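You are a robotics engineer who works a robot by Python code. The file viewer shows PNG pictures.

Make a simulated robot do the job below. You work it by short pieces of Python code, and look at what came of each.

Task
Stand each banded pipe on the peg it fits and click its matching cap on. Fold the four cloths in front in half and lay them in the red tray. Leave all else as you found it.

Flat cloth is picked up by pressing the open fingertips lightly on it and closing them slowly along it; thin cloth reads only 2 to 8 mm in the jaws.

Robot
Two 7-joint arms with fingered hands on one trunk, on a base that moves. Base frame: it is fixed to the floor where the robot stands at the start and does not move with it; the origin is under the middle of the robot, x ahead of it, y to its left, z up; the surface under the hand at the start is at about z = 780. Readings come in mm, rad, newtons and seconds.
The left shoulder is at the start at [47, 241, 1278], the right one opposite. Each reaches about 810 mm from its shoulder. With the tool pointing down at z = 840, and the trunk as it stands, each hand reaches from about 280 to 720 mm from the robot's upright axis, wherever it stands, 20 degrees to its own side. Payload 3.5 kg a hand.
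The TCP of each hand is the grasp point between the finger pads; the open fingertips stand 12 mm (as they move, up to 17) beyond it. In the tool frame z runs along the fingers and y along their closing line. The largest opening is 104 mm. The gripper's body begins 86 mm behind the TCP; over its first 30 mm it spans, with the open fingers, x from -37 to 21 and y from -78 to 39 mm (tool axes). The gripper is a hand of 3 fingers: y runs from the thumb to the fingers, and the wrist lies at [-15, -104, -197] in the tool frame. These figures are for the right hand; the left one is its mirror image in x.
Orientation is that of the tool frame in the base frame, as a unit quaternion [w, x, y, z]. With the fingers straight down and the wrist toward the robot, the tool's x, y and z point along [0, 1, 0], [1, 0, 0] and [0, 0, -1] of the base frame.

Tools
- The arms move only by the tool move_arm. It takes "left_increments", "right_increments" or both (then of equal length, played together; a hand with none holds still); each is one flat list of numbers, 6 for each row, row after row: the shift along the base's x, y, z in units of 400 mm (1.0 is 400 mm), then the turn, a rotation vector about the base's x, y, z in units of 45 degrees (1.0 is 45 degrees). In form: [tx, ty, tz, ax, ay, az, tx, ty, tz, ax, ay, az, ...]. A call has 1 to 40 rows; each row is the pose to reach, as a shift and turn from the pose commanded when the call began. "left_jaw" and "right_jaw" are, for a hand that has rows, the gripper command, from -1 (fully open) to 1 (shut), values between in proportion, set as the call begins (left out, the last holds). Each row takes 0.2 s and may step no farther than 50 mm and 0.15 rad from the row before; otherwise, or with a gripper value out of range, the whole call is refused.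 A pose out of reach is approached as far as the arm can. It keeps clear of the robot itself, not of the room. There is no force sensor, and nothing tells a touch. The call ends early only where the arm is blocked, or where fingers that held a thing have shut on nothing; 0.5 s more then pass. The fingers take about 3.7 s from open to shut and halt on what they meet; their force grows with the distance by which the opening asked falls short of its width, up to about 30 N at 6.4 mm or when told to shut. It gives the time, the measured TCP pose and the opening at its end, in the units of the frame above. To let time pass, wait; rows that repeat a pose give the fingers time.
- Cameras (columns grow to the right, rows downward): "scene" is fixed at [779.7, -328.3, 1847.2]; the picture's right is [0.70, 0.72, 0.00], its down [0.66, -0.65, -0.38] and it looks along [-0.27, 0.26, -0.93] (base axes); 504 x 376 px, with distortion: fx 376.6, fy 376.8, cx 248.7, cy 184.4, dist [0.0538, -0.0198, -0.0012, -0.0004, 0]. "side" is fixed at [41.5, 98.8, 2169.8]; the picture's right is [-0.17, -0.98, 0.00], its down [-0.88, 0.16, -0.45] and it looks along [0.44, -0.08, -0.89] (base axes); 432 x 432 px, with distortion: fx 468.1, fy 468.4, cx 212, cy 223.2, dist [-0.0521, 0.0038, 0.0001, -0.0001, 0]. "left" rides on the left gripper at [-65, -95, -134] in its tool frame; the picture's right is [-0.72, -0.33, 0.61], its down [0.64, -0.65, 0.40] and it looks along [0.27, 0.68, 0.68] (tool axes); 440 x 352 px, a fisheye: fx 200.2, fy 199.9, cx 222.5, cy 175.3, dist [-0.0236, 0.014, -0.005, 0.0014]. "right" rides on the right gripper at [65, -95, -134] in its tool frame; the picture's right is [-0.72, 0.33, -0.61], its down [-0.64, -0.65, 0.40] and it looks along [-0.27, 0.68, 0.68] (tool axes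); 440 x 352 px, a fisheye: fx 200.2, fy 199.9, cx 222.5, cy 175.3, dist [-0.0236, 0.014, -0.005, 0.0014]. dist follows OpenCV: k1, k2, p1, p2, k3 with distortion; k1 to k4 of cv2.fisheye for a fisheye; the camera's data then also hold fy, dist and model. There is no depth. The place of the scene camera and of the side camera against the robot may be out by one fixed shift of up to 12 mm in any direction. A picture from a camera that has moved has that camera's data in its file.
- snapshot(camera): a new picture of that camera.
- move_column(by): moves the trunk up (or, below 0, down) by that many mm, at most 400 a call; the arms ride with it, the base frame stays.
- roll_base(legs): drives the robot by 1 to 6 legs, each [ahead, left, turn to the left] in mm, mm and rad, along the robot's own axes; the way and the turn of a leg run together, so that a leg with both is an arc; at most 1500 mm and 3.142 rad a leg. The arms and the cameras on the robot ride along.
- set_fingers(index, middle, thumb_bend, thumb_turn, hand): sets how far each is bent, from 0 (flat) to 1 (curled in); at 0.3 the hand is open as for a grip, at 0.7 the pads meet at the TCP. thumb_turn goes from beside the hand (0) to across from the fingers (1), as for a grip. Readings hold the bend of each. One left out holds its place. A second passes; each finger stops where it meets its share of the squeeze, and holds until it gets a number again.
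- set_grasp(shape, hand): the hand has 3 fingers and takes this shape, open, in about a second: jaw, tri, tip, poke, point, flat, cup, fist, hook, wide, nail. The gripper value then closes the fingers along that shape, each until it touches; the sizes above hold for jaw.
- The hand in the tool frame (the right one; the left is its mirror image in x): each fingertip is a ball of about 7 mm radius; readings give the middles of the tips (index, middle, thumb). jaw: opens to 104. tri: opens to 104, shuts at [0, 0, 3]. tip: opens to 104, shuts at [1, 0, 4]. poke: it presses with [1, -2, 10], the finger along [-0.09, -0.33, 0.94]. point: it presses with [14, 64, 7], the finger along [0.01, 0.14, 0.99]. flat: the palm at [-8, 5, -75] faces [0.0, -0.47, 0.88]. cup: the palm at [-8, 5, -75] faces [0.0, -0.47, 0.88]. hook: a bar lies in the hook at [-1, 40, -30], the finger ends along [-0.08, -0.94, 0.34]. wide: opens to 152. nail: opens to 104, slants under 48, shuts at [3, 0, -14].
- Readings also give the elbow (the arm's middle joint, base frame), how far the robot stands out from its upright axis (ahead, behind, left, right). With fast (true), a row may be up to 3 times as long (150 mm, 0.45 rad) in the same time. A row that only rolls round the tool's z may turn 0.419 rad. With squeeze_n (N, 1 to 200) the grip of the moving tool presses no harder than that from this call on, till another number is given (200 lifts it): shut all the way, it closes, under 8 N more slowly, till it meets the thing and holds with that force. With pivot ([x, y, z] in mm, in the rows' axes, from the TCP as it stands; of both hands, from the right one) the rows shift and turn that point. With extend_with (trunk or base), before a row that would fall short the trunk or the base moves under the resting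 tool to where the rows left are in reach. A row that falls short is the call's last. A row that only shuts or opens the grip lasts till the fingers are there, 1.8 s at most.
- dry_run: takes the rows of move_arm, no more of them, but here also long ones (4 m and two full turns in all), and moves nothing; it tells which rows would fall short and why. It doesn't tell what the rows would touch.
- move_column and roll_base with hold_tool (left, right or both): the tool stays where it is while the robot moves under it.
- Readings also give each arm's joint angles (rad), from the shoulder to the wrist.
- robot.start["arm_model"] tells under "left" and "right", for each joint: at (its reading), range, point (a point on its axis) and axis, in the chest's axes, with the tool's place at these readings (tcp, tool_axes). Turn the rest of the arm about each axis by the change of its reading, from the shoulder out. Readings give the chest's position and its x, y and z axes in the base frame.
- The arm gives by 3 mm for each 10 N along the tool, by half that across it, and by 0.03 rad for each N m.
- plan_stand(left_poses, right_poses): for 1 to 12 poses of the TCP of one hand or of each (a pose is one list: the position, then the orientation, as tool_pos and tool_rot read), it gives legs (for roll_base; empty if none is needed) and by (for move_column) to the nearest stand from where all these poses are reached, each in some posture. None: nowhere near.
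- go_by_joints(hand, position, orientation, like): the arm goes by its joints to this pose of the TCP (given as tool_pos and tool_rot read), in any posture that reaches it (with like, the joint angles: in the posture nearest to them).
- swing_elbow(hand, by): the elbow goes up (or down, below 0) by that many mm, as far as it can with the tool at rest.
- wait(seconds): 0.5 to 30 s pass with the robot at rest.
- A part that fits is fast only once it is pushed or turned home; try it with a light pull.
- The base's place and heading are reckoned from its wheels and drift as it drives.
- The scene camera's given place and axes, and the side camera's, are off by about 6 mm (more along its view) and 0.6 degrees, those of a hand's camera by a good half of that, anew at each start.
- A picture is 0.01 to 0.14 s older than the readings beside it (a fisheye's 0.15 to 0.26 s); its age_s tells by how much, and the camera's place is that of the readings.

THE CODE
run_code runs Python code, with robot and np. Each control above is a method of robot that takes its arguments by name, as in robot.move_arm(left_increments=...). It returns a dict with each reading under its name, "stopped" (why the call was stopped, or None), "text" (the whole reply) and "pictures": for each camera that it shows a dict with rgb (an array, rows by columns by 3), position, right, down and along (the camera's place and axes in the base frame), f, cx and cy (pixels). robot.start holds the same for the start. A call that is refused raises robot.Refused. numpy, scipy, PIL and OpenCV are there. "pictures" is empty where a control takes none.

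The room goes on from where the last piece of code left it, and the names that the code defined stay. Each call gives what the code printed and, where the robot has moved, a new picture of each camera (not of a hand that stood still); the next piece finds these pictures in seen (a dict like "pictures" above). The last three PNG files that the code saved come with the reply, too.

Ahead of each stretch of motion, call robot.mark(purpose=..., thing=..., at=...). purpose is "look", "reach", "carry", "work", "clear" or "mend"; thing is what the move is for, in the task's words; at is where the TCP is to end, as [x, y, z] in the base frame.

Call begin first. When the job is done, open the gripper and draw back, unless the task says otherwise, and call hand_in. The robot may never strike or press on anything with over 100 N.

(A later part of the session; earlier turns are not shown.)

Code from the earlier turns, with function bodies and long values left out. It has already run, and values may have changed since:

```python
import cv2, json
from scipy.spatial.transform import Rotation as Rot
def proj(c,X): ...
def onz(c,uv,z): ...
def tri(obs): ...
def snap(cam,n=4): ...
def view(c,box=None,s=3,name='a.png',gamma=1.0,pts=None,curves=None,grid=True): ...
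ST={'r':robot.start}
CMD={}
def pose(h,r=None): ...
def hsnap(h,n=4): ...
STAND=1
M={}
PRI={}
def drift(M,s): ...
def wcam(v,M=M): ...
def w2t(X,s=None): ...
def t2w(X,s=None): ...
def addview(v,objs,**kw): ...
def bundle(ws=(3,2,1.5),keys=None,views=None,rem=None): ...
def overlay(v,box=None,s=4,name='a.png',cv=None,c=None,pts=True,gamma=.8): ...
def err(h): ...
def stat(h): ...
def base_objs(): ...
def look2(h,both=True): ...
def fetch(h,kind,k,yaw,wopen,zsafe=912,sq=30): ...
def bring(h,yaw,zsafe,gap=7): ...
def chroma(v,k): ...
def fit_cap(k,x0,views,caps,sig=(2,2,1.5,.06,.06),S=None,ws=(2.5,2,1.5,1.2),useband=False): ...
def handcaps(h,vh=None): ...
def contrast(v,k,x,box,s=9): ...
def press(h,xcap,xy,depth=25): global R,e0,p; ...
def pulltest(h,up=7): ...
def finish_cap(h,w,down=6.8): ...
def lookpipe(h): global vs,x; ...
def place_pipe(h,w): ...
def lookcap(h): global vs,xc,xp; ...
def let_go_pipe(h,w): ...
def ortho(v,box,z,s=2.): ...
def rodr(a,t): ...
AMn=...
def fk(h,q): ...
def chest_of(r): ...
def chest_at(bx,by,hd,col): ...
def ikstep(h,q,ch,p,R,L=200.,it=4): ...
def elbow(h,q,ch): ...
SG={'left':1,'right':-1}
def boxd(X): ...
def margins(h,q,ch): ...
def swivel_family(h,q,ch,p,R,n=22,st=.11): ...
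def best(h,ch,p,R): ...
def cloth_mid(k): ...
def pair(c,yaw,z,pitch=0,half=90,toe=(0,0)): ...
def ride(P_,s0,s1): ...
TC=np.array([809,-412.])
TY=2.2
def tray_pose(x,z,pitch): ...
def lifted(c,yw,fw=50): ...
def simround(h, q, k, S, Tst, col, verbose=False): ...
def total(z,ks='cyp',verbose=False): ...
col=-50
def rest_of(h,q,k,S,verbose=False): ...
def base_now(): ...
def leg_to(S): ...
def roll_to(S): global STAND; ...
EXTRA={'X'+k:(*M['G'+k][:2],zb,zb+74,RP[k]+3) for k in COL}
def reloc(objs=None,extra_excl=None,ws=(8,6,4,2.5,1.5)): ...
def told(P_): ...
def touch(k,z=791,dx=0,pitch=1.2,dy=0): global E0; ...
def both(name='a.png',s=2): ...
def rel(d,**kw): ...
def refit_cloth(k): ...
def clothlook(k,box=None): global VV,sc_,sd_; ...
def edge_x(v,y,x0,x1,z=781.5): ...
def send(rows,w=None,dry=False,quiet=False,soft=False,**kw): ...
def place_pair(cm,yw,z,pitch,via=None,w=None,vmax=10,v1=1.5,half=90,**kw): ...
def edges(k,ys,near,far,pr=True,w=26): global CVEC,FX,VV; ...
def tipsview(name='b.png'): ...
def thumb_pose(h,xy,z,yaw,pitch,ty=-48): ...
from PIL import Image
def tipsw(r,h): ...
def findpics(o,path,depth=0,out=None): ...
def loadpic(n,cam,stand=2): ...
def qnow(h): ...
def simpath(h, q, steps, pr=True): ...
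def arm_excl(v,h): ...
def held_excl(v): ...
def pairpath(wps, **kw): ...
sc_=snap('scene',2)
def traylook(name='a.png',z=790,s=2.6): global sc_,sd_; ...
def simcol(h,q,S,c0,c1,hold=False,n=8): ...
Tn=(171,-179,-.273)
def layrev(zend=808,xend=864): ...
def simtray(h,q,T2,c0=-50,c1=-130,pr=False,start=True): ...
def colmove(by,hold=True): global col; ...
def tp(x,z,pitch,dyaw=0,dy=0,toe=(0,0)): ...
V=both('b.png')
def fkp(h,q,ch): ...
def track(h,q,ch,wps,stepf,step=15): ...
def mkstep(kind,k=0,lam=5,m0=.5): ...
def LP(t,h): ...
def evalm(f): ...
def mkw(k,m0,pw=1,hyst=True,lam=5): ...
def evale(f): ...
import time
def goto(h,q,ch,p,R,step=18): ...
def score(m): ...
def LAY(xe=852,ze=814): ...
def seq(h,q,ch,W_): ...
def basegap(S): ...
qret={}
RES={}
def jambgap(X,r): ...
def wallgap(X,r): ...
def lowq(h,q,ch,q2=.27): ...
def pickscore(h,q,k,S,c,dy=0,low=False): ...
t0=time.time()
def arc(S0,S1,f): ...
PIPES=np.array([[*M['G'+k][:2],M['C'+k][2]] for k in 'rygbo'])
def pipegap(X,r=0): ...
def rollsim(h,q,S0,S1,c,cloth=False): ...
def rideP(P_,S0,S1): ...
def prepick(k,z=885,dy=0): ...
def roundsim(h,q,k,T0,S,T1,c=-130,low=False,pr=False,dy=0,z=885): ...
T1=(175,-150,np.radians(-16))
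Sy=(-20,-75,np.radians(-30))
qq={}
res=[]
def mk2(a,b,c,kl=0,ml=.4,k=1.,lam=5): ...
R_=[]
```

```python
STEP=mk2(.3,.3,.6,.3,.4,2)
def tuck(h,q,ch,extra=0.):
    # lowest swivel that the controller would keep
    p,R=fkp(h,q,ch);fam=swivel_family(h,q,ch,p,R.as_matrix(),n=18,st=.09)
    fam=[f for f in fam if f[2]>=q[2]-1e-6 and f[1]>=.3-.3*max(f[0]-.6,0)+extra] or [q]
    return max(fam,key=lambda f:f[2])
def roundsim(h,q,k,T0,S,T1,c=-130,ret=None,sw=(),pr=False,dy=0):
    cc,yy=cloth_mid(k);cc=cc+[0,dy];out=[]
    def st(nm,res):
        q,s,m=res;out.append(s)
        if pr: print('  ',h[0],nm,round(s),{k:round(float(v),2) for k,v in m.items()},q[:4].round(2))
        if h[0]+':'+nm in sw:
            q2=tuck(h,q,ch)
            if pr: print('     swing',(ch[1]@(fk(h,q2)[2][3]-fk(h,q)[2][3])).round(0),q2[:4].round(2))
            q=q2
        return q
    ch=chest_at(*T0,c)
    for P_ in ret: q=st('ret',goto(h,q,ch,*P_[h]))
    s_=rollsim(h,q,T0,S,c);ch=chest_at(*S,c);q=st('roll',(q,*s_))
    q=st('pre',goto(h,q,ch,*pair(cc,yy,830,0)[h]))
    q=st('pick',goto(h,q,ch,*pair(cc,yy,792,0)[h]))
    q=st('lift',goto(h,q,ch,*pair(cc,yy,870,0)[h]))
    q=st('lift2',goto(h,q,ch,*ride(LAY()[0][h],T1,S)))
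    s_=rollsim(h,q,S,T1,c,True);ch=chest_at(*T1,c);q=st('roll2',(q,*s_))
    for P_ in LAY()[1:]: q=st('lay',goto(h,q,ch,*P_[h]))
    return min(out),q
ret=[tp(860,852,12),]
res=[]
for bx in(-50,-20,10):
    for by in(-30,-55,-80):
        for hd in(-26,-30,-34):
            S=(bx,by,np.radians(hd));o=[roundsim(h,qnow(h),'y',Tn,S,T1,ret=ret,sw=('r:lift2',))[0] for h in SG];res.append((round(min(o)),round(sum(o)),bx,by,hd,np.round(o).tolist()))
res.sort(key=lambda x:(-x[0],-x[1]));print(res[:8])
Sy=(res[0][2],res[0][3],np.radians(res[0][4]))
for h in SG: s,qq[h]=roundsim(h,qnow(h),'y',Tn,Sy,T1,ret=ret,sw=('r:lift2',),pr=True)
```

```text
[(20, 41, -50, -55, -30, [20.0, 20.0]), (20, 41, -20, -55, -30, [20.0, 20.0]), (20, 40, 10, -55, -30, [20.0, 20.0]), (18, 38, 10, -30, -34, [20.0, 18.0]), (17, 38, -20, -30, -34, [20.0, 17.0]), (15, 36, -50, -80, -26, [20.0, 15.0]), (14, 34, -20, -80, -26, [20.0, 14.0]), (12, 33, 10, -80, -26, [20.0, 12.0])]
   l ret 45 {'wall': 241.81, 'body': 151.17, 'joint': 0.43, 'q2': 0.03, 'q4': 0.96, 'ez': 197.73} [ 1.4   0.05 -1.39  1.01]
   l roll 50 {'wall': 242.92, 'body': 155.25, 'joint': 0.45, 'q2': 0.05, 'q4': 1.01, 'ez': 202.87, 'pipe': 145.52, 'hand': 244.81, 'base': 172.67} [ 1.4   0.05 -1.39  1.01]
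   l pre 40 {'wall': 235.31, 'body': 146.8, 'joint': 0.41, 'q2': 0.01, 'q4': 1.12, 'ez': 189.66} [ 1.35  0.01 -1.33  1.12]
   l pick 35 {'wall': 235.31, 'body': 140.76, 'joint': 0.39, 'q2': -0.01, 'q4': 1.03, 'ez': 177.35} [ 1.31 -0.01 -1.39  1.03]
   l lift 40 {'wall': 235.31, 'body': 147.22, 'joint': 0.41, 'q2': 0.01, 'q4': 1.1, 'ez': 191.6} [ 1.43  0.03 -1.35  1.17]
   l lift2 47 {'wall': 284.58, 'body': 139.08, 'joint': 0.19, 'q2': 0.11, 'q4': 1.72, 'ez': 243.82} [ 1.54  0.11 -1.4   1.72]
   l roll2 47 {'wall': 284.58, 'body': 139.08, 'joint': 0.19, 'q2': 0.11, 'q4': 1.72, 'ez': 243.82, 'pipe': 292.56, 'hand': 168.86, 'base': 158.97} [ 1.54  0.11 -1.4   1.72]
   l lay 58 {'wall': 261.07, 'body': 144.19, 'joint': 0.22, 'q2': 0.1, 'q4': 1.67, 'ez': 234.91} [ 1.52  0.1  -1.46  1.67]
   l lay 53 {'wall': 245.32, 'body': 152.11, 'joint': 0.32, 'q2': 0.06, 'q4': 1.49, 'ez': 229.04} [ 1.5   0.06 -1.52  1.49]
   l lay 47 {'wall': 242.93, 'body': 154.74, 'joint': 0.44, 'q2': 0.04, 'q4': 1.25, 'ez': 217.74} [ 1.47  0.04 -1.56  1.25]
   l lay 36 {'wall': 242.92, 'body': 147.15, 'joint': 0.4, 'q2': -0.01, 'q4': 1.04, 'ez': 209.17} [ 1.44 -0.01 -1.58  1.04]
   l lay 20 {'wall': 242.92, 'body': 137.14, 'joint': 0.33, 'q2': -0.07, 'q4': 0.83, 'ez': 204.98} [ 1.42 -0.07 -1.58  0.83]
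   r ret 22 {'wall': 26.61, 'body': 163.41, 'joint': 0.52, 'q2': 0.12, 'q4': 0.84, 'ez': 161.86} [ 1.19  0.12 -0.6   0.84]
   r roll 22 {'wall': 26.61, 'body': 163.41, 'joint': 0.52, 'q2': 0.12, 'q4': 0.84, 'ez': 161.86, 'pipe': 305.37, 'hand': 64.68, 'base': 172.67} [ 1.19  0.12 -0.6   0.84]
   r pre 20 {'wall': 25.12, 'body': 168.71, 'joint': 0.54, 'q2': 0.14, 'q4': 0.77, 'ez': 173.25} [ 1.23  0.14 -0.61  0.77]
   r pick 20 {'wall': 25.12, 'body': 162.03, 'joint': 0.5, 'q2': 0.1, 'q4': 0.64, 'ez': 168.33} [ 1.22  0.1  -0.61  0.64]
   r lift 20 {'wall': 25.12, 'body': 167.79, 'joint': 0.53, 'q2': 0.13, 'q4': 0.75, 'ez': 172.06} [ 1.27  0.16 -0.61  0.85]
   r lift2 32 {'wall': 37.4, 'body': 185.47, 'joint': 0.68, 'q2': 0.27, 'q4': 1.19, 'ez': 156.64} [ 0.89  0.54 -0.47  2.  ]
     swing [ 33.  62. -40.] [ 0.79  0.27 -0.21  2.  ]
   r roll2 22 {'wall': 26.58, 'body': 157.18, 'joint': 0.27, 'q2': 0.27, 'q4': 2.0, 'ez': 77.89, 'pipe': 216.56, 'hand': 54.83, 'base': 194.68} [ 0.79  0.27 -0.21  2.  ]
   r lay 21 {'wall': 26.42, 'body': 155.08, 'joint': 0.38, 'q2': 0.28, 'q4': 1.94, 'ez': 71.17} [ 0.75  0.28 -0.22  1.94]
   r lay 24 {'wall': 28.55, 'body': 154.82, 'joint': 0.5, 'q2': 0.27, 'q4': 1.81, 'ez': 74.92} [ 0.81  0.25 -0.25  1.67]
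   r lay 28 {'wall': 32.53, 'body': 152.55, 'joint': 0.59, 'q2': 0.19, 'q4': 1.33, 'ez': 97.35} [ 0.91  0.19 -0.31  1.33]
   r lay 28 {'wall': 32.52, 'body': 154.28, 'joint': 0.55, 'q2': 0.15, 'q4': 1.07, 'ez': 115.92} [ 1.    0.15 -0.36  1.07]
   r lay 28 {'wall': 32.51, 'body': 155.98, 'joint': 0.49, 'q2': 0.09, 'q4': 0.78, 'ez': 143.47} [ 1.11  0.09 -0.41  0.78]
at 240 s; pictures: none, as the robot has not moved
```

```python
r=pairpath([tp(860,853,12)],vmax=16,v0=8,v1=6)
print(margins('right',qnow('right'),chest_of(r)))
robot.wait(seconds=0.5) if False else None
VV={h:hsnap(h,3) for h in SG}
Image.fromarray(np.hstack([ortho(VV[h],(700,920,-580,-250),788,2.6) for h in SG])).save('b.png')
```

```text
left [ 859.3 -321.7  852.2] ypr [ 2.26 11.94  0.17] w 31.1 elb [586.0, -67.0, 1053.0] q [ 1.41  0.02 -1.4   0.95  0.37 -1.26  1.39] tips [[-5.9, 23.6, 3.8], [11.2, 23.0, 4.5], [-0.3, -24.2, 2.7]]
right [ 867.2 -501.   852.5] ypr [ 2.46 12.18 -0.1 ] w 31.9 elb [445.0, -515.0, 1015.0] q [ 1.21  0.08 -0.54  0.76  0.52 -0.83 -0.02] tips [[5.7, 23.6, 4.2], [-11.0, 23.1, 3.1], [0.4, -23.4, 2.8]]
t 241.0 base [169.1, -176.9, -0.271] chest [231.2, -195.5, 1151.1] out [820.0, 240.0, 300.0, 320.0]
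  err left [-0.64 -0.34 -0.8 ] [ 0.16  0.07 -0.11]
  err right [-0.31  0.2  -0.5 ] [-0.09 -0.18  0.02]
{'wall': np.float64(31.080058956178334), 'body': np.float64(160.0370634453755), 'joint': np.float64(0.48543000000000003), 'q2': np.float64(0.084), 'q4': np.float64(0.757), 'ez': np.float64(169.54562282645009)}
at 241 s; pictures: scene, right, left, side, b.png
```

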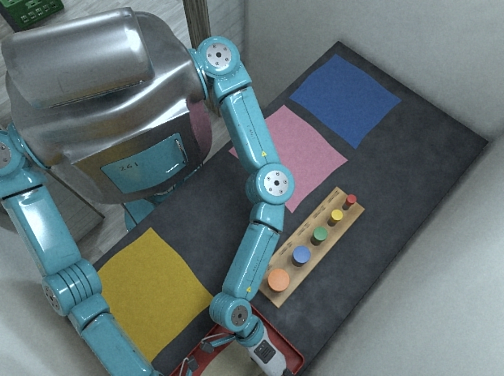

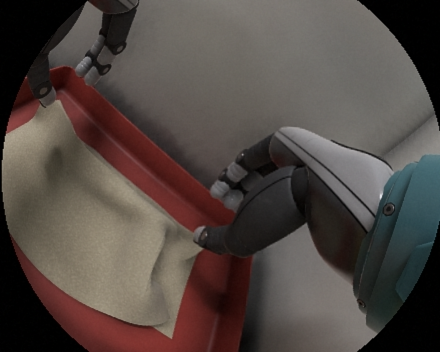

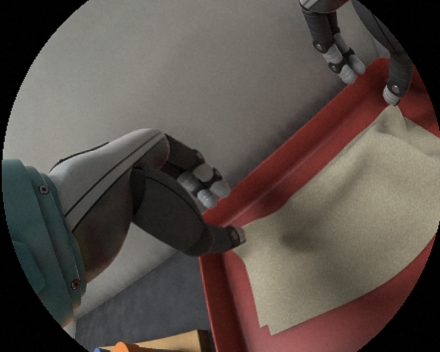

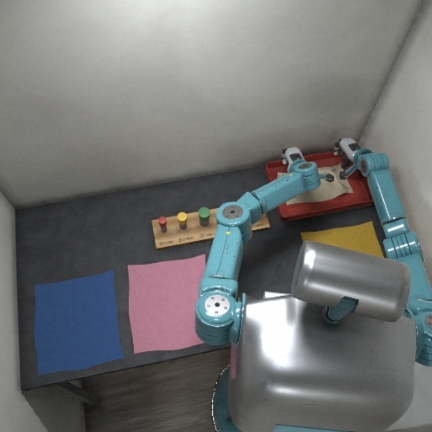

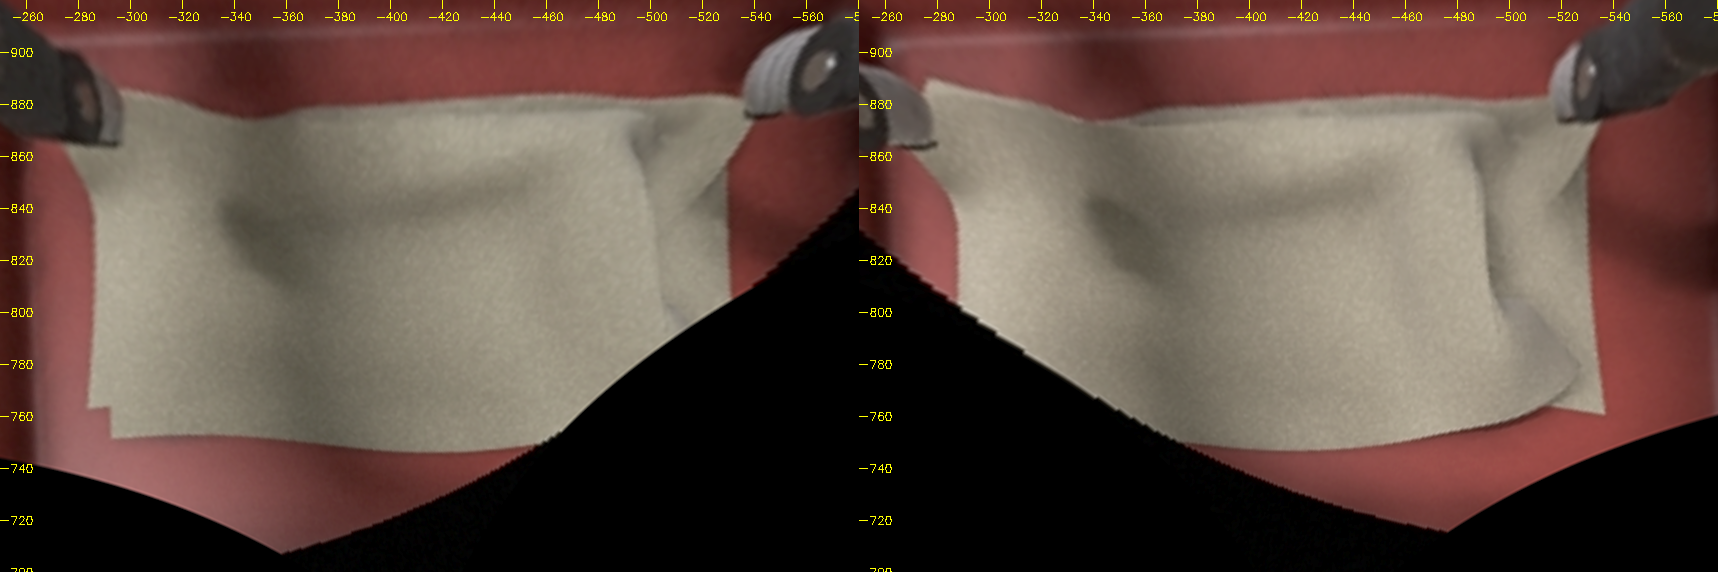

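```python
VV={h:hsnap(h,6) for h in SG};sd_=snap('side',6);sd_.update(cam='side',stand=0)
def enh(im,lo=40,hi=200):
    return np.clip((im.astype(float)-lo)/(hi-lo)*255,0,255).astype(np.uint8)
Image.fromarray(np.hstack([enh(view(VV['right'],(110,205,230,350),6,None,1),30,190),enh(view(VV['left'],(340,90,440,235),6,None,1),30,190)])).save('a.png')
Image.fromarray(enh(view(sd_,(300,150,370,210),12,None,1),20,200)).save('b.png')
```

```text
at 241 s; pictures: a.png, b.png
```

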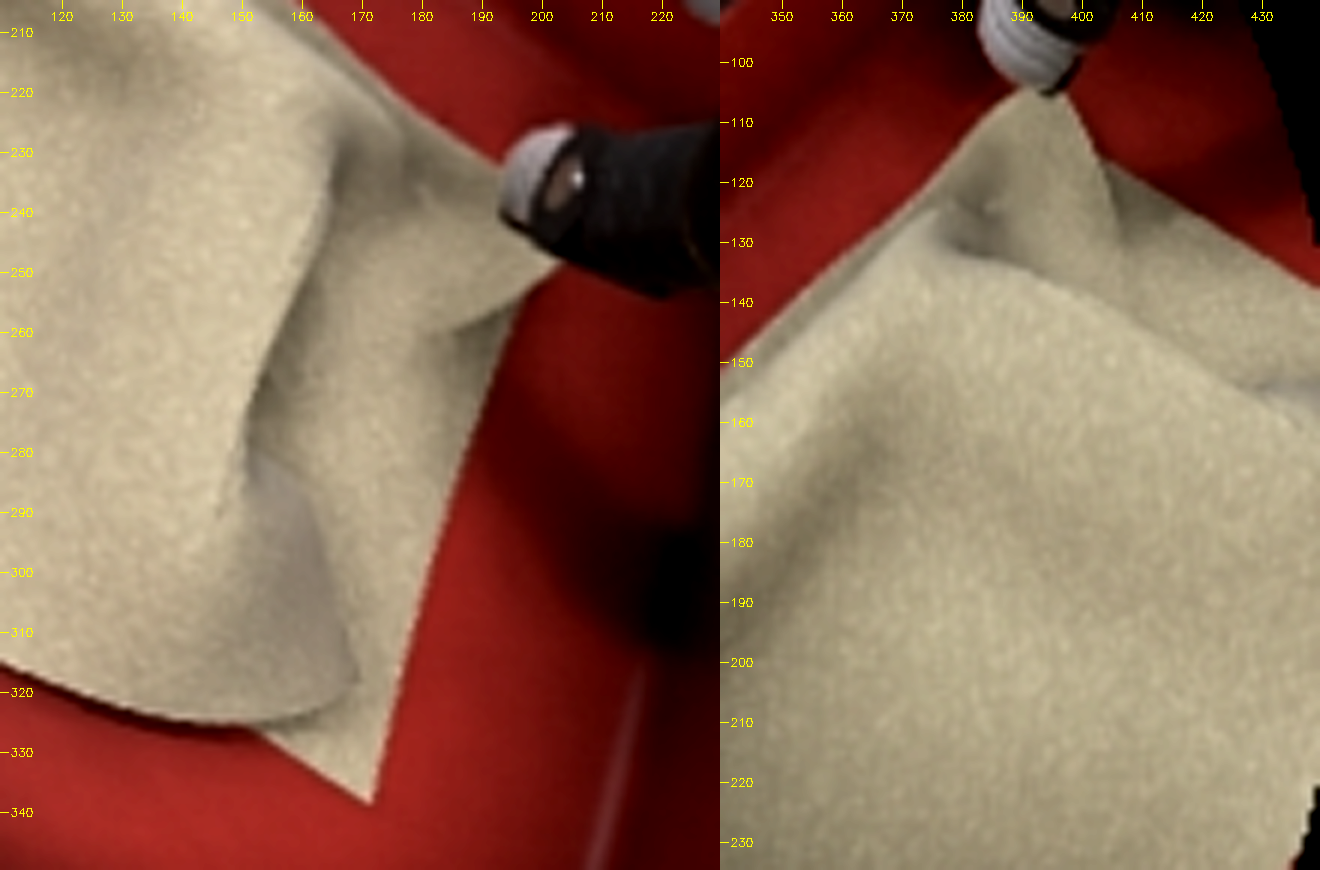

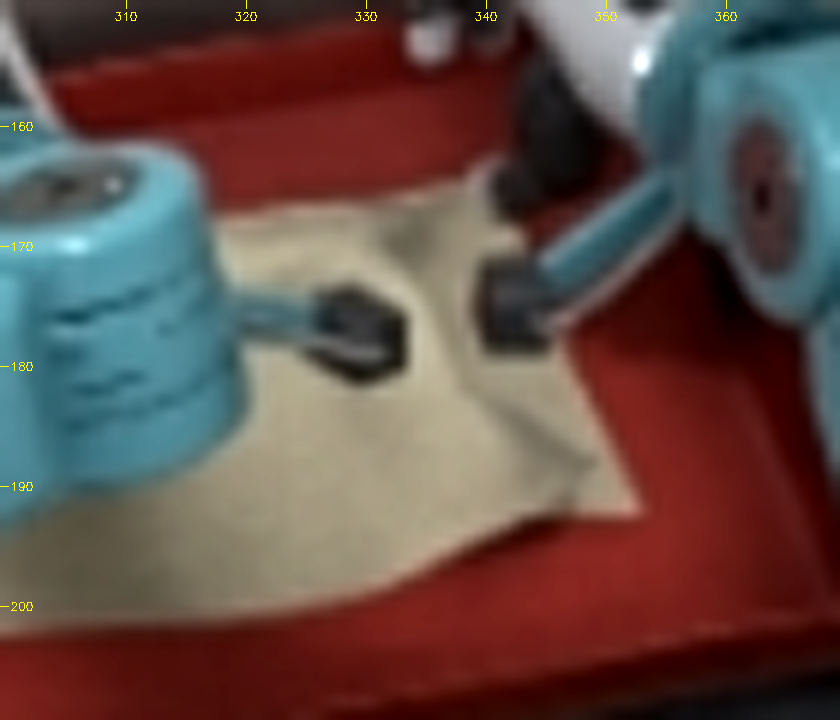

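```python
def orthof(v,box,z,s):
    xs=np.arange(box[1],box[0],-1/s);ys=np.arange(box[3],box[2],-1/s);X,Y=np.meshgrid(xs,ys,indexing='ij')
    c=wcam(v);uv=proj(c,np.c_[X.ravel(),Y.ravel(),np.full(X.size,z)]).astype(np.float32).reshape(*X.shape,2)
    g=(v['f32'] if 'f32' in v else v['rgb'].astype(np.float32)).mean(2).astype(np.float32)
    ok=np.hypot(uv[...,0]-222,uv[...,1]-175)<214;ok&=(uv[...,1]>2)&(uv[...,1]<349)
    return cv2.remap(g,uv[...,0],uv[...,1],cv2.INTER_CUBIC),ok
def sweep(views,box,zs,s=1.5,win=5):
    C=[]
    for z in zs:
        I=[]
        for v in views:
            g,ok=orthof(v,box,z,s);g=np.log(np.maximum(g,5));g=cv2.GaussianBlur(g,(0,0),.8)-cv2.GaussianBlur(g,(0,0),4)
            g=g/np.sqrt(cv2.GaussianBlur(g*g,(0,0),win)+1e-6);I.append(g*ok)
        c=0
        for i in range(len(I)):
            for j in range(i): c=c+cv2.GaussianBlur(I[i]*I[j],(0,0),win)
        C.append(c)
    C=np.array(C);return np.array(zs)[C.argmax(0)],C.max(0)
box=(735,900,-560,-265);Z,Cm=sweep([V['left'],V['right'],VV['left'],VV['right']],box,np.arange(782,820,1.))
im=cv2.applyColorMap(((Z-782)/38*255).astype(np.uint8),cv2.COLORMAP_TURBO)[...,::-1].copy();im[Cm<.25]=0
o=ortho(VV['right'],box,792,3)
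Image.fromarray(np.hstack([cv2.resize(im,(o.shape[1],o.shape[0]),interpolation=cv2.INTER_NEAREST),o])).save('a.png')
print(Z[::15,::22].round(0))
print('corner',tri([(wcam(VV['right']),(168.5,318)),(wcam(sd_),(349,188.3)),(wcam(V['right']),(194,326))]),'bottom',tri([(wcam(VV['right']),(171.5,338.5)),(wcam(sd_),(353,192.3)),(wcam(V['right']),(196,347))]))
```

```text
[[803. 790. 814. 791. 799. 817. 792. 801. 801. 801. 802. 790. 802. 803. 803. 810. 817. 819. 782. 814. 806.]
 [816. 786. 803. 813. 805. 815. 793. 782. 782. 782. 783. 784. 785. 785. 785. 813. 819. 813. 815. 797. 800.]
 [807. 794. 797. 793. 793. 819. 802. 787. 788. 790. 791. 792. 792. 793. 793. 792. 792. 792. 819. 803. 817.]
 [792. 816. 804. 801. 800. 799. 796. 794. 796. 797. 798. 798. 799. 796. 798. 799. 800. 800. 812. 807. 785.]
 [796. 817. 787. 797. 806. 806. 805. 803. 803. 804. 798. 803. 802. 805. 809. 806. 798. 785. 803. 786. 783.]
 [792. 793. 795. 783. 790. 792. 799. 811. 814. 807. 807. 818. 810. 817. 816. 808. 800. 798. 784. 782. 792.]
 [787. 782. 782. 785. 818. 797. 782. 789. 788. 785. 788. 793. 799. 806. 816. 811. 785. 782. 785. 793. 800.]
 [782. 782. 790. 783. 782. 782. 783. 783. 784. 785. 786. 790. 791. 802. 809. 814. 788. 815. 786. 791. 789.]
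 [788. 782. 782. 783. 782. 783. 782. 784. 784. 785. 785. 786. 788. 792. 812. 817. 782. 785. 787. 796. 802.]
 [783. 782. 782. 782. 782. 783. 783. 784. 784. 785. 784. 784. 787. 790. 811. 817. 807. 786. 784. 819. 795.]
 [786. 782. 817. 782. 782. 783. 783. 784. 784. 785. 784. 785. 785. 788. 811. 818. 812. 782. 784. 799. 788.]
 [782. 782. 782. 782. 782. 783. 784. 784. 784. 784. 785. 785. 785. 787. 809. 816. 801. 787. 819. 809. 792.]
 [785. 782. 782. 782. 782. 782. 784. 784. 784. 785. 785. 785. 785. 787. 799. 809. 803. 789. 782. 809. 798.]
 [782. 782. 782. 782. 782. 782. 782. 784. 784. 786. 785. 785. 785. 789. 782. 795. 793. 788. 782. 782. 815.]
 [782. 782. 782. 782. 782. 782. 782. 785. 784. 785. 785. 785. 786. 785. 782. 782. 791. 782. 782. 810. 816.]
 [791. 799. 782. 783. 797. 809. 786. 783. 782. 782. 782. 782. 782. 782. 782. 798. 783. 782. 782. 799. 782.]
 [792. 782. 782. 790. 789. 782. 788. 819. 819. 782. 782. 782. 782. 782. 782. 792. 783. 782. 782. 782. 782.]]
corner [ 777.18 -524.96  790.55] bottom [ 760.94 -535.72  787.15]
at 241 s; pictures: a.png
```

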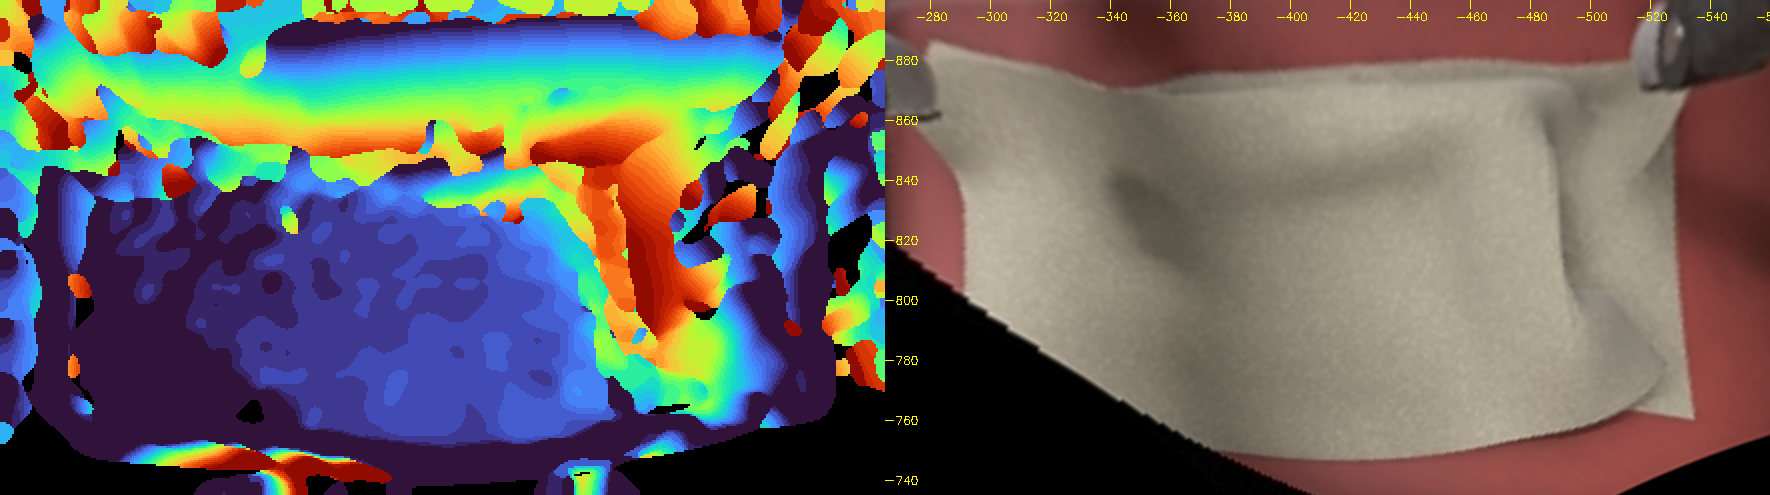

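```python
Sy=(10,-55,np.radians(-30));Sb=tuple(ST['r']['robot x, y, heading'])
for h in SG: print(h,rollsim(h,qnow(h),Sb,Sy,col))
cm,yw=cloth_mid('y');print(cm,yw)
robot.mark(purpose='reach',thing='yellow cloth',at=[float(x) for x in pair(cm,yw,792)['right'][0]])
assert min(rollsim(h,qnow(h),Sb,Sy,col)[0] for h in SG)>12
r=roll_to(Sy)
```

```text
left (np.float64(43.25), {'wall': np.float64(242.0882892138858), 'body': np.float64(151.41102364644706), 'joint': np.float64(0.42443000000000003), 'q2': np.float64(0.023), 'q4': np.float64(0.946), 'ez': np.float64(206.53977653923994), 'pipe': np.float64(147.48502691686878), 'hand': np.float64(244.95680633690145), 'base': np.float64(172.54965761711645)})
right (np.float64(21.11955617623414), {'wall': np.float64(26.11955617623414), 'body': np.float64(160.0370634453755), 'joint': np.float64(0.48543000000000003), 'q2': np.float64(0.084), 'q4': np.float64(0.757), 'ez': np.float64(167.8491296298289), 'pipe': np.float64(305.1004373731338), 'hand': np.float64(43.75744108444276), 'base': np.float64(156.71518873832179)})
[ 502.82 -436.12] -0.4301778846243961
leg [-194.42   50.86   -0.25]
left [ 642.8 -363.2  853.2] ypr [-12.01  11.9    0.11] w 31.1 elb [441.0, -49.0, 1053.0] q [ 1.41  0.03 -1.4   0.95  0.37 -1.27  1.39] tips [[-5.9, 23.6, 3.8], [11.2, 23.0, 4.5], [-0.3, -24.2, 2.7]]
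right [ 606.3 -539.3  852.7] ypr [-11.92  12.09  -0.04] w 31.9 elb [194.0, -449.0, 1015.0] q [ 1.21  0.08 -0.54  0.76  0.52 -0.83 -0.02] tips [[5.7, 23.6, 4.2], [-11.0, 23.1, 3.1], [0.4, -23.4, 2.8]]
t 242.9 base [11.3, -58.8, -0.522] chest [65.3, -86.3, 1151.1] out [810.0, 240.0, 300.0, 320.0]
at 243 s; pictures: scene, right, left, side
```

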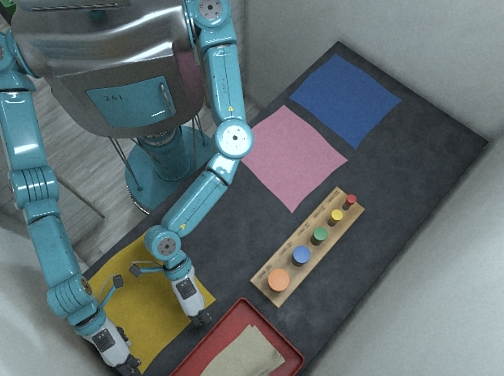

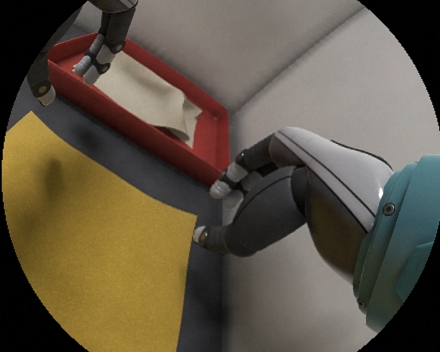

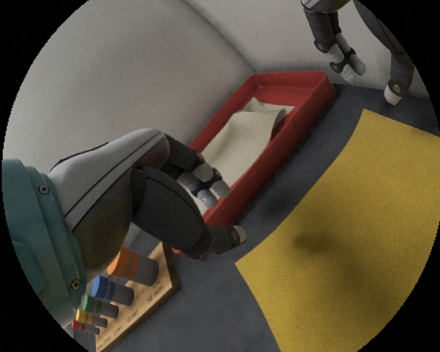

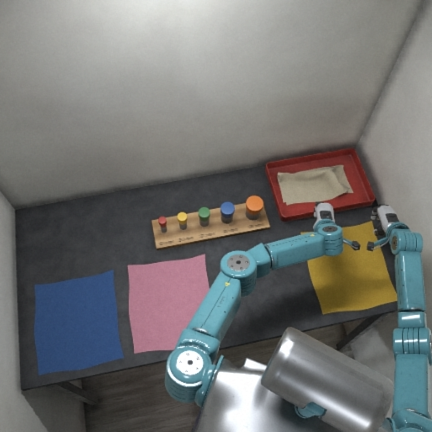

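```python
out=reloc(['board','Ky'])
traylook('b.png')
Image.fromarray(np.hstack([enh(view(out['right'],(90,40,240,170),6,None,1),10,170),enh(view(out['left'],(190,60,340,190),6,None,1),10,170)])).save('c.png')
```

```text
median res px [0.11, 0.18]
median res px [0.06, 0.07]
drift [-0.38 -3.27 -9.13] [0.91 0.73 0.  ] [array([ 0.05, -0.01,  0.21]), array([-0.1 ,  0.17, -0.06])]
at 243 s; pictures: a.png, b.png, c.png
```

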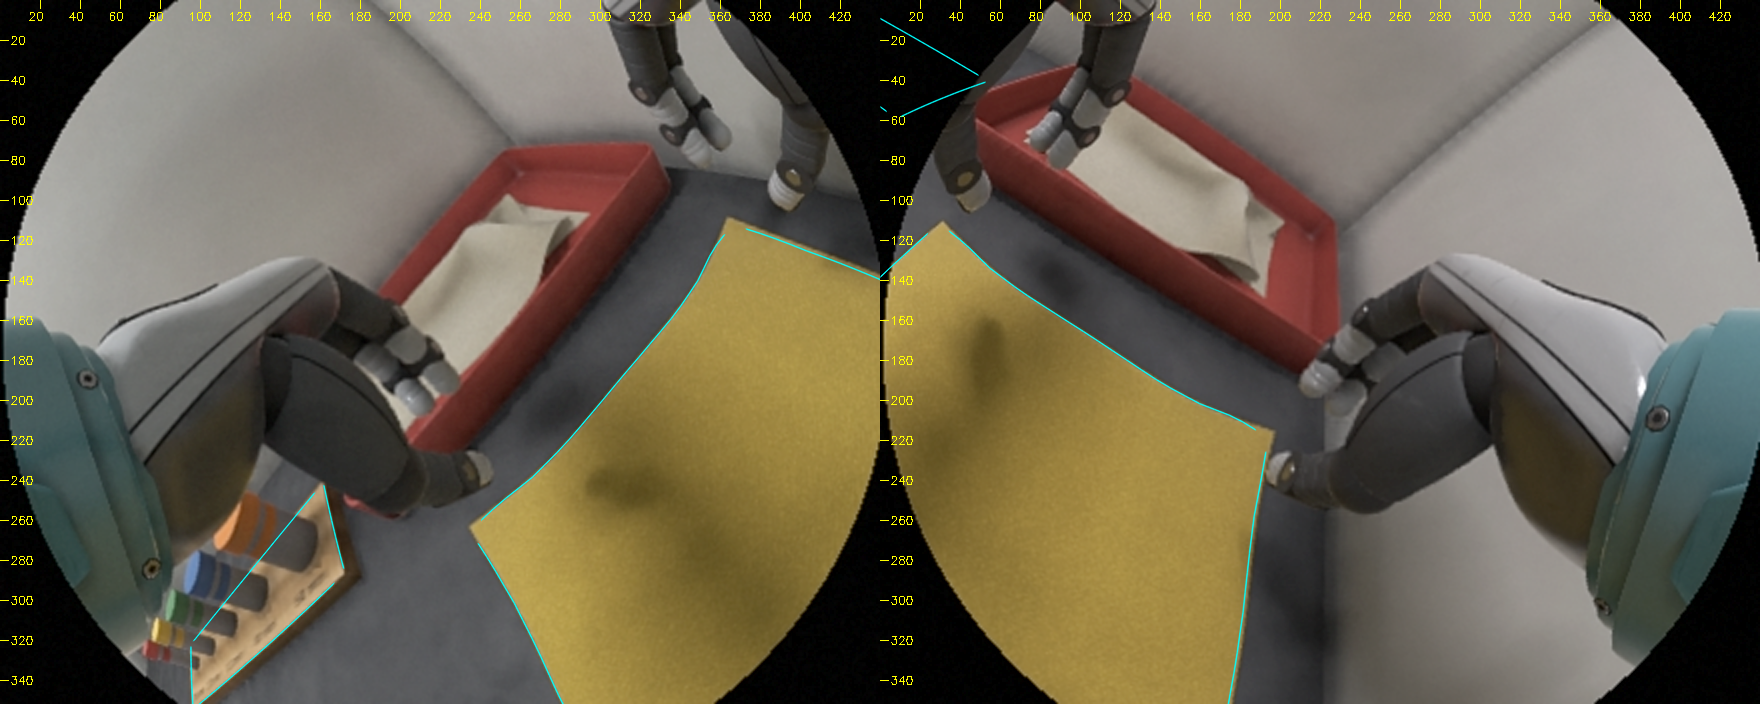

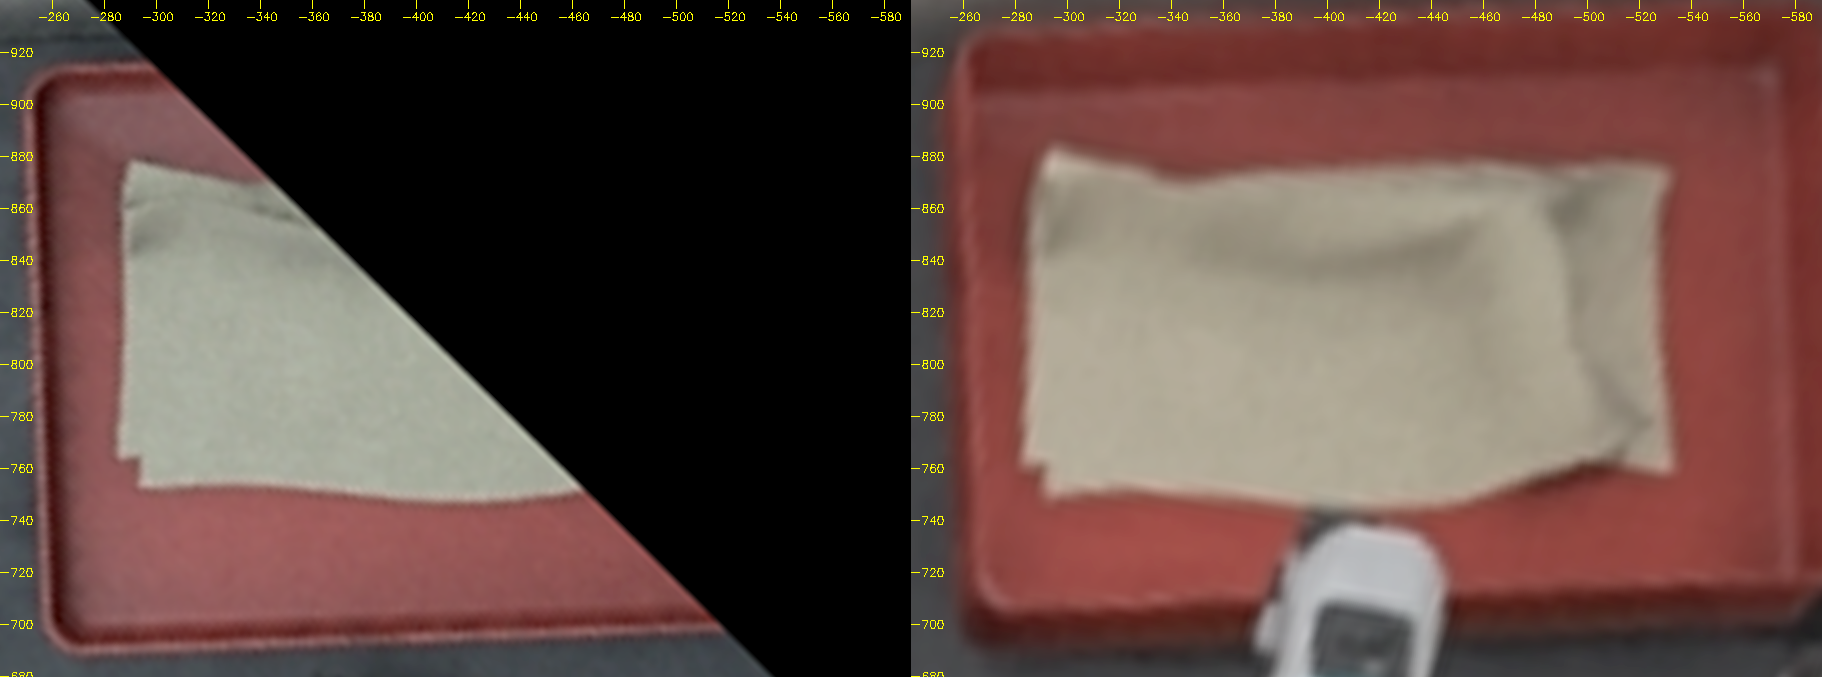

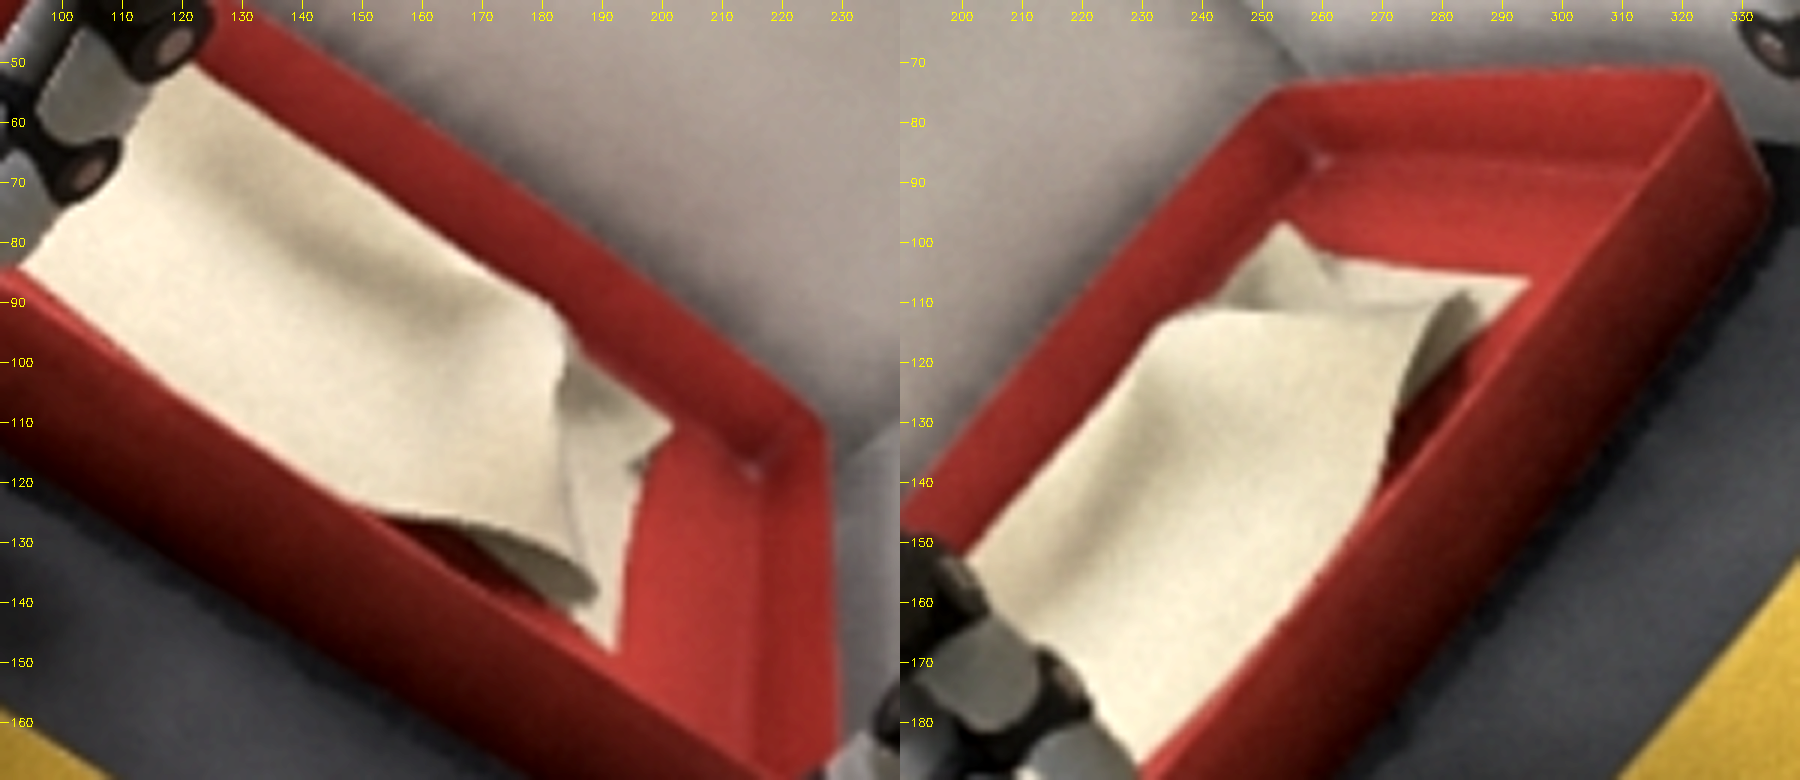

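```python
def chest_w(r=None):
    r=r or ST['r'];p,Rm=chest_of(r);D=drift(M,STAND);Rz=D[0] if np.shape(D[0])==(3,3) else D[1];return t2w(p),Rz@Rm
def Sw(): b,hd=base_now();return (float(b[0]),float(b[1]),float(hd))
print(Sw(),chest_w()[0],chest_at(*Sw(),col)[0])
HALF=97
def tp(x,z,pitch,dyaw=0,dy=0): return pair(TC+(x-809)*np.array([1,.0384])+[0,dy],TY+dyaw,z,pitch,half=HALF)
def pp(c,yaw,z,pitch=0): return pair(c,yaw,z,pitch,half=HALF)
def check(W_,q0=None,ch=None,pr=True):
    ch=ch or chest_w();out={};worst=999
    for h in SG:
        q=qnow(h) if q0 is None else q0[h];ms=[]
        for P_ in W_: q,s,m=goto(h,q,ch,*P_[h]);ms.append((s,m))
        s,m=min(ms,key=lambda x:x[0]);out[h]=q;worst=min(worst,s)
        if pr: print('  chk',h,round(s),{k:round(float(v),2) for k,v in m.items()},'q',q.round(2))
    return worst,out
check([pp(cm,yw,812,.35),pp(cm,yw,792,.35)])
```

```text
(11.3, -58.8, -0.5217775032100515) [  64.16  -83.77 1151.1 ] [  68.52  -91.7  1149.8 ]
  chk left 40 {'wall': 242.36, 'body': 140.58, 'joint': 0.36, 'q2': 0.01, 'q4': 1.25, 'ez': 167.56} q [ 1.27  0.01 -1.44  1.25  0.44 -1.64  1.73]
  chk right 13 {'wall': 18.18, 'body': 174.74, 'joint': 0.68, 'q2': 0.28, 'q4': 1.09, 'ez': 122.01} q [ 1.01  0.28 -0.57  1.09  0.72 -1.09 -0.21]
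at 243 s; pictures: none, as the robot has not moved
```

```python
def Sw(): b,hd=base_now();p=t2w([b[0],b[1],0]);return (float(p[0]),float(p[1]),float(hd+M['d%d'%STAND][2]))
def roll_w(S): p=w2t([S[0],S[1],0]);return roll_to((p[0],p[1],S[2]-M['d%d'%STAND][2]))
r=pairpath([pp(cm+[12,0],yw,828,2),pp(cm,yw,806,.35)],w={h:68 for h in SG},vmax=26,v0=10,v1=4,blend=14,still=True)
EE={h:err(h) for h in SG}
def refit_cloth(k):
    vv=[]
    for h,o in(('left','right'),('right','left')):
        v=hsnap(h,2);addview(v,['K'+k],excl=arm_excl(v,o),extra=dict(EXTRA));vv.append(v)
    old=M['K'+k].copy();PRI['K'+k]=(old.copy(),np.ones(8)*3);bundle((7,4,2,1.5),keys=['K'+k],views=vv);print((M['K'+k]-old).reshape(4,2),cloth_mid(k))
    Image.fromarray(np.hstack([overlay(v,None,2,None) for v in vv[:2]])).save('a.png')
refit_cloth('y')
```

```text
left [ 507.5 -337.9  805.9] ypr [-0.    0.41  0.08] w 67.3 elb [422.0, -44.0, 1010.0] q [ 1.25  0.   -1.37  1.27  0.4  -1.69  1.68] tips [[-5.6, 41.2, 4.2], [12.0, 40.6, 3.8], [0.3, -41.8, 2.1]]
right [ 507.2 -531.6  806. ] ypr [ 0.16  0.32 -0.16] w 68.0 elb [132.0, -481.0, 970.0] q [ 1.02  0.28 -0.55  1.12  0.71 -1.14 -0.2 ] tips [[5.4, 40.9, 3.8], [-11.3, 40.7, 3.8], [0.3, -42.5, 3.6]]
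t 245.5 base [10.9, -58.4, -0.522] chest [65.1, -86.1, 1151.4] out [740.0, 240.0, 300.0, 380.0]
  err left [ 0.5  -0.27 -0.1 ] [ 0.08 -0.06 -0.09]
  err right [-0.11  0.03  0.  ] [-0.16  0.03  0.07]
median res px [0.07, 0.07]
[[ 0.64 -1.28]
 [ 0.49 -0.42]
 [-0.12 -0.35]
 [-0.5  -0.99]] (array([ 502.95, -436.88]), np.float64(-0.6318646172420733))
at 246 s; pictures: scene, right, left, side, a.png
```

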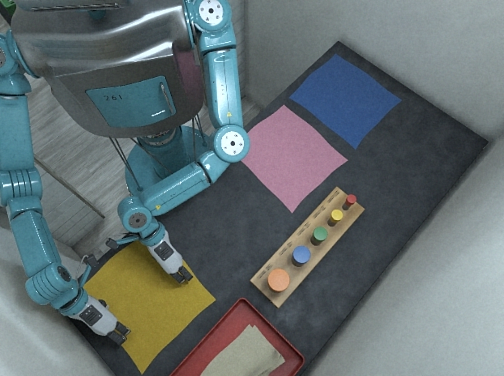

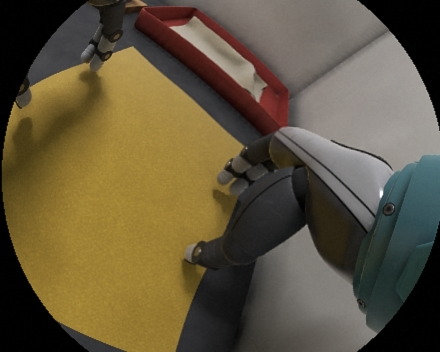

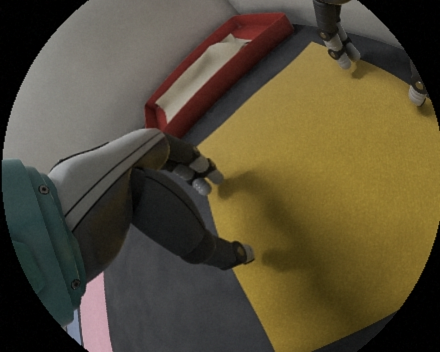

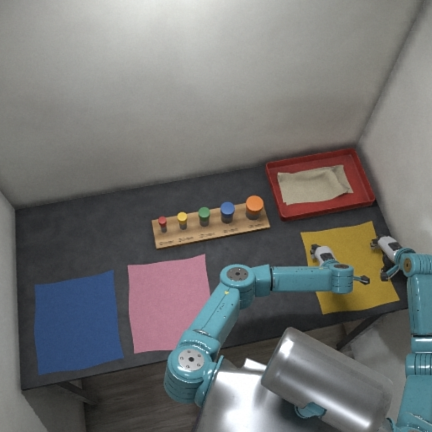

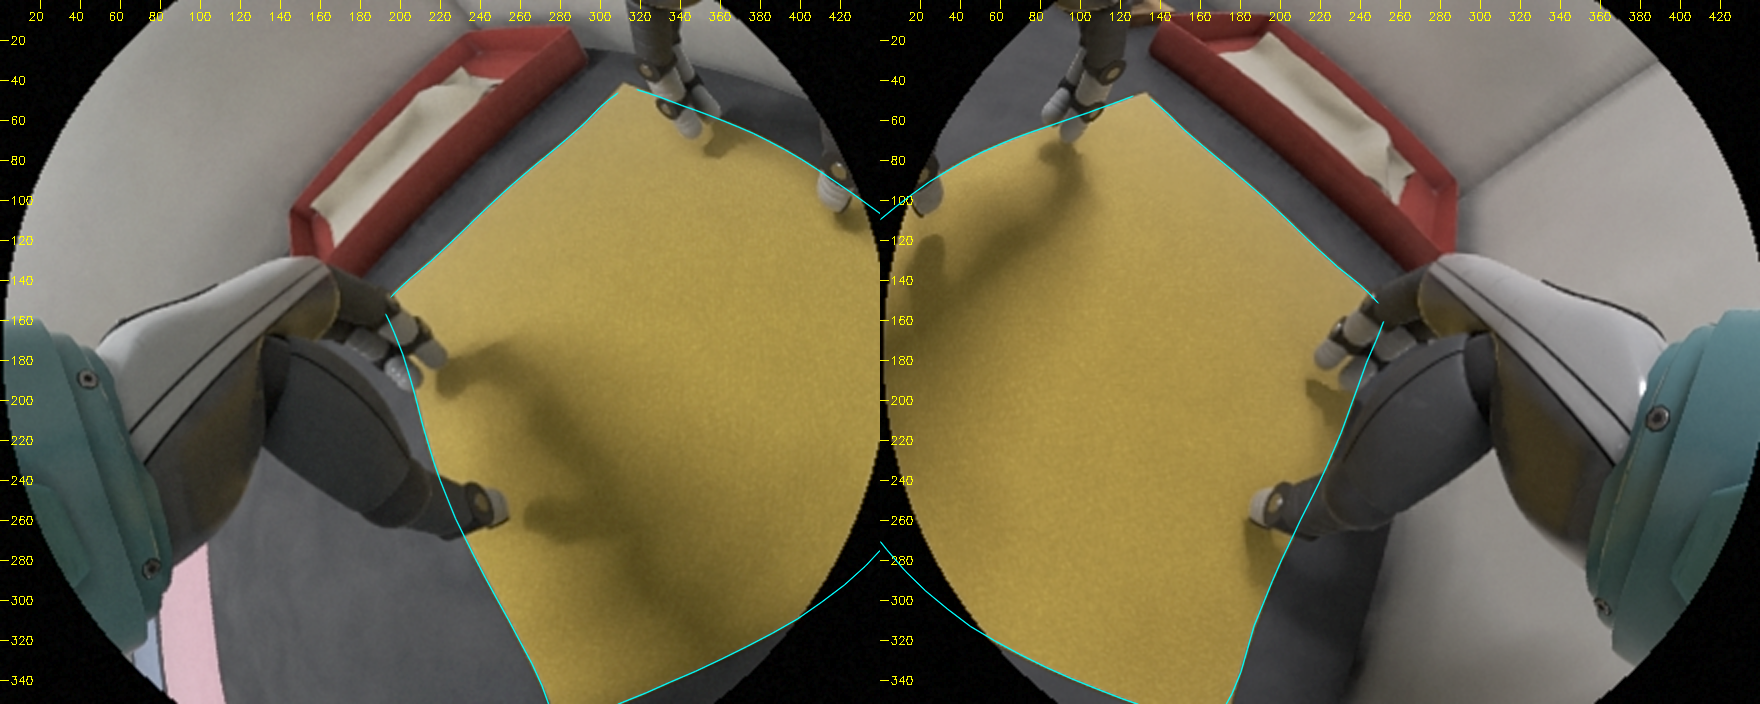

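```python
def touchdown(k,dx=-3,dy=0,pitch=.55,ZT={'left':791.3,'right':791.45}):
    global cm,yw
    cm,yw=cloth_mid(k);cm=cm+[dx,dy];rows={}
    for h in SG:
        pe=(pose(h)[1]*CMD[h][1].inv()).as_rotvec()*[0,1,0]*.7
        P_=told(pp(cm,yw,ZT[h],pitch)[h]);d=P_[0]-EE[h]-CMD[h][0];rv=(P_[1]*CMD[h][1].inv()).as_rotvec()-pe
        rows[h]=np.array([np.r_[d[:2]*g,d[2]*f,rv*g] for f,g in ((.3,.45),(.58,.85),(.78,1),(.9,1),(.96,1),(1,1),(1,1))])
    r=send(rows)
    for h in SG: print(h,'give',err(h)-EE[h],tipsw(r,h)[3][:,2])
    return r
r=touchdown('y')
```

```text
left [ 504.6 -338.5  792.2] ypr [-0.    0.41  0.08] w 67.3 elb [417.0, -45.0, 1004.0] q [ 1.23 -0.   -1.38  1.25  0.38 -1.66  1.69] tips [[-5.6, 41.2, 4.2], [12.0, 40.6, 3.8], [0.3, -41.8, 2.1]]
right [ 504.5 -532.5  792.4] ypr [ 0.16  0.24 -0.08] w 68.0 elb [129.0, -479.0, 965.0] q [ 1.    0.28 -0.55  1.1   0.71 -1.1  -0.21] tips [[5.4, 40.9, 3.8], [-11.3, 40.7, 3.8], [0.3, -42.5, 3.6]]
t 247.0 base [10.9, -58.4, -0.522] chest [65.0, -86.0, 1151.4] out [740.0, 240.0, 300.0, 380.0]
  err left [ 0.62 -0.35  0.8 ] [0.08 0.11 0.11]
  err right [ 0.27 -0.05  0.95] [-0.08  0.32  0.27]
left give [ 0.12 -0.08  0.9 ] [788.28 788.7  789.8 ]
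right give [ 0.39 -0.08  0.95] [788.77 788.79 788.62]
at 247 s; pictures: scene, right, left, side
```

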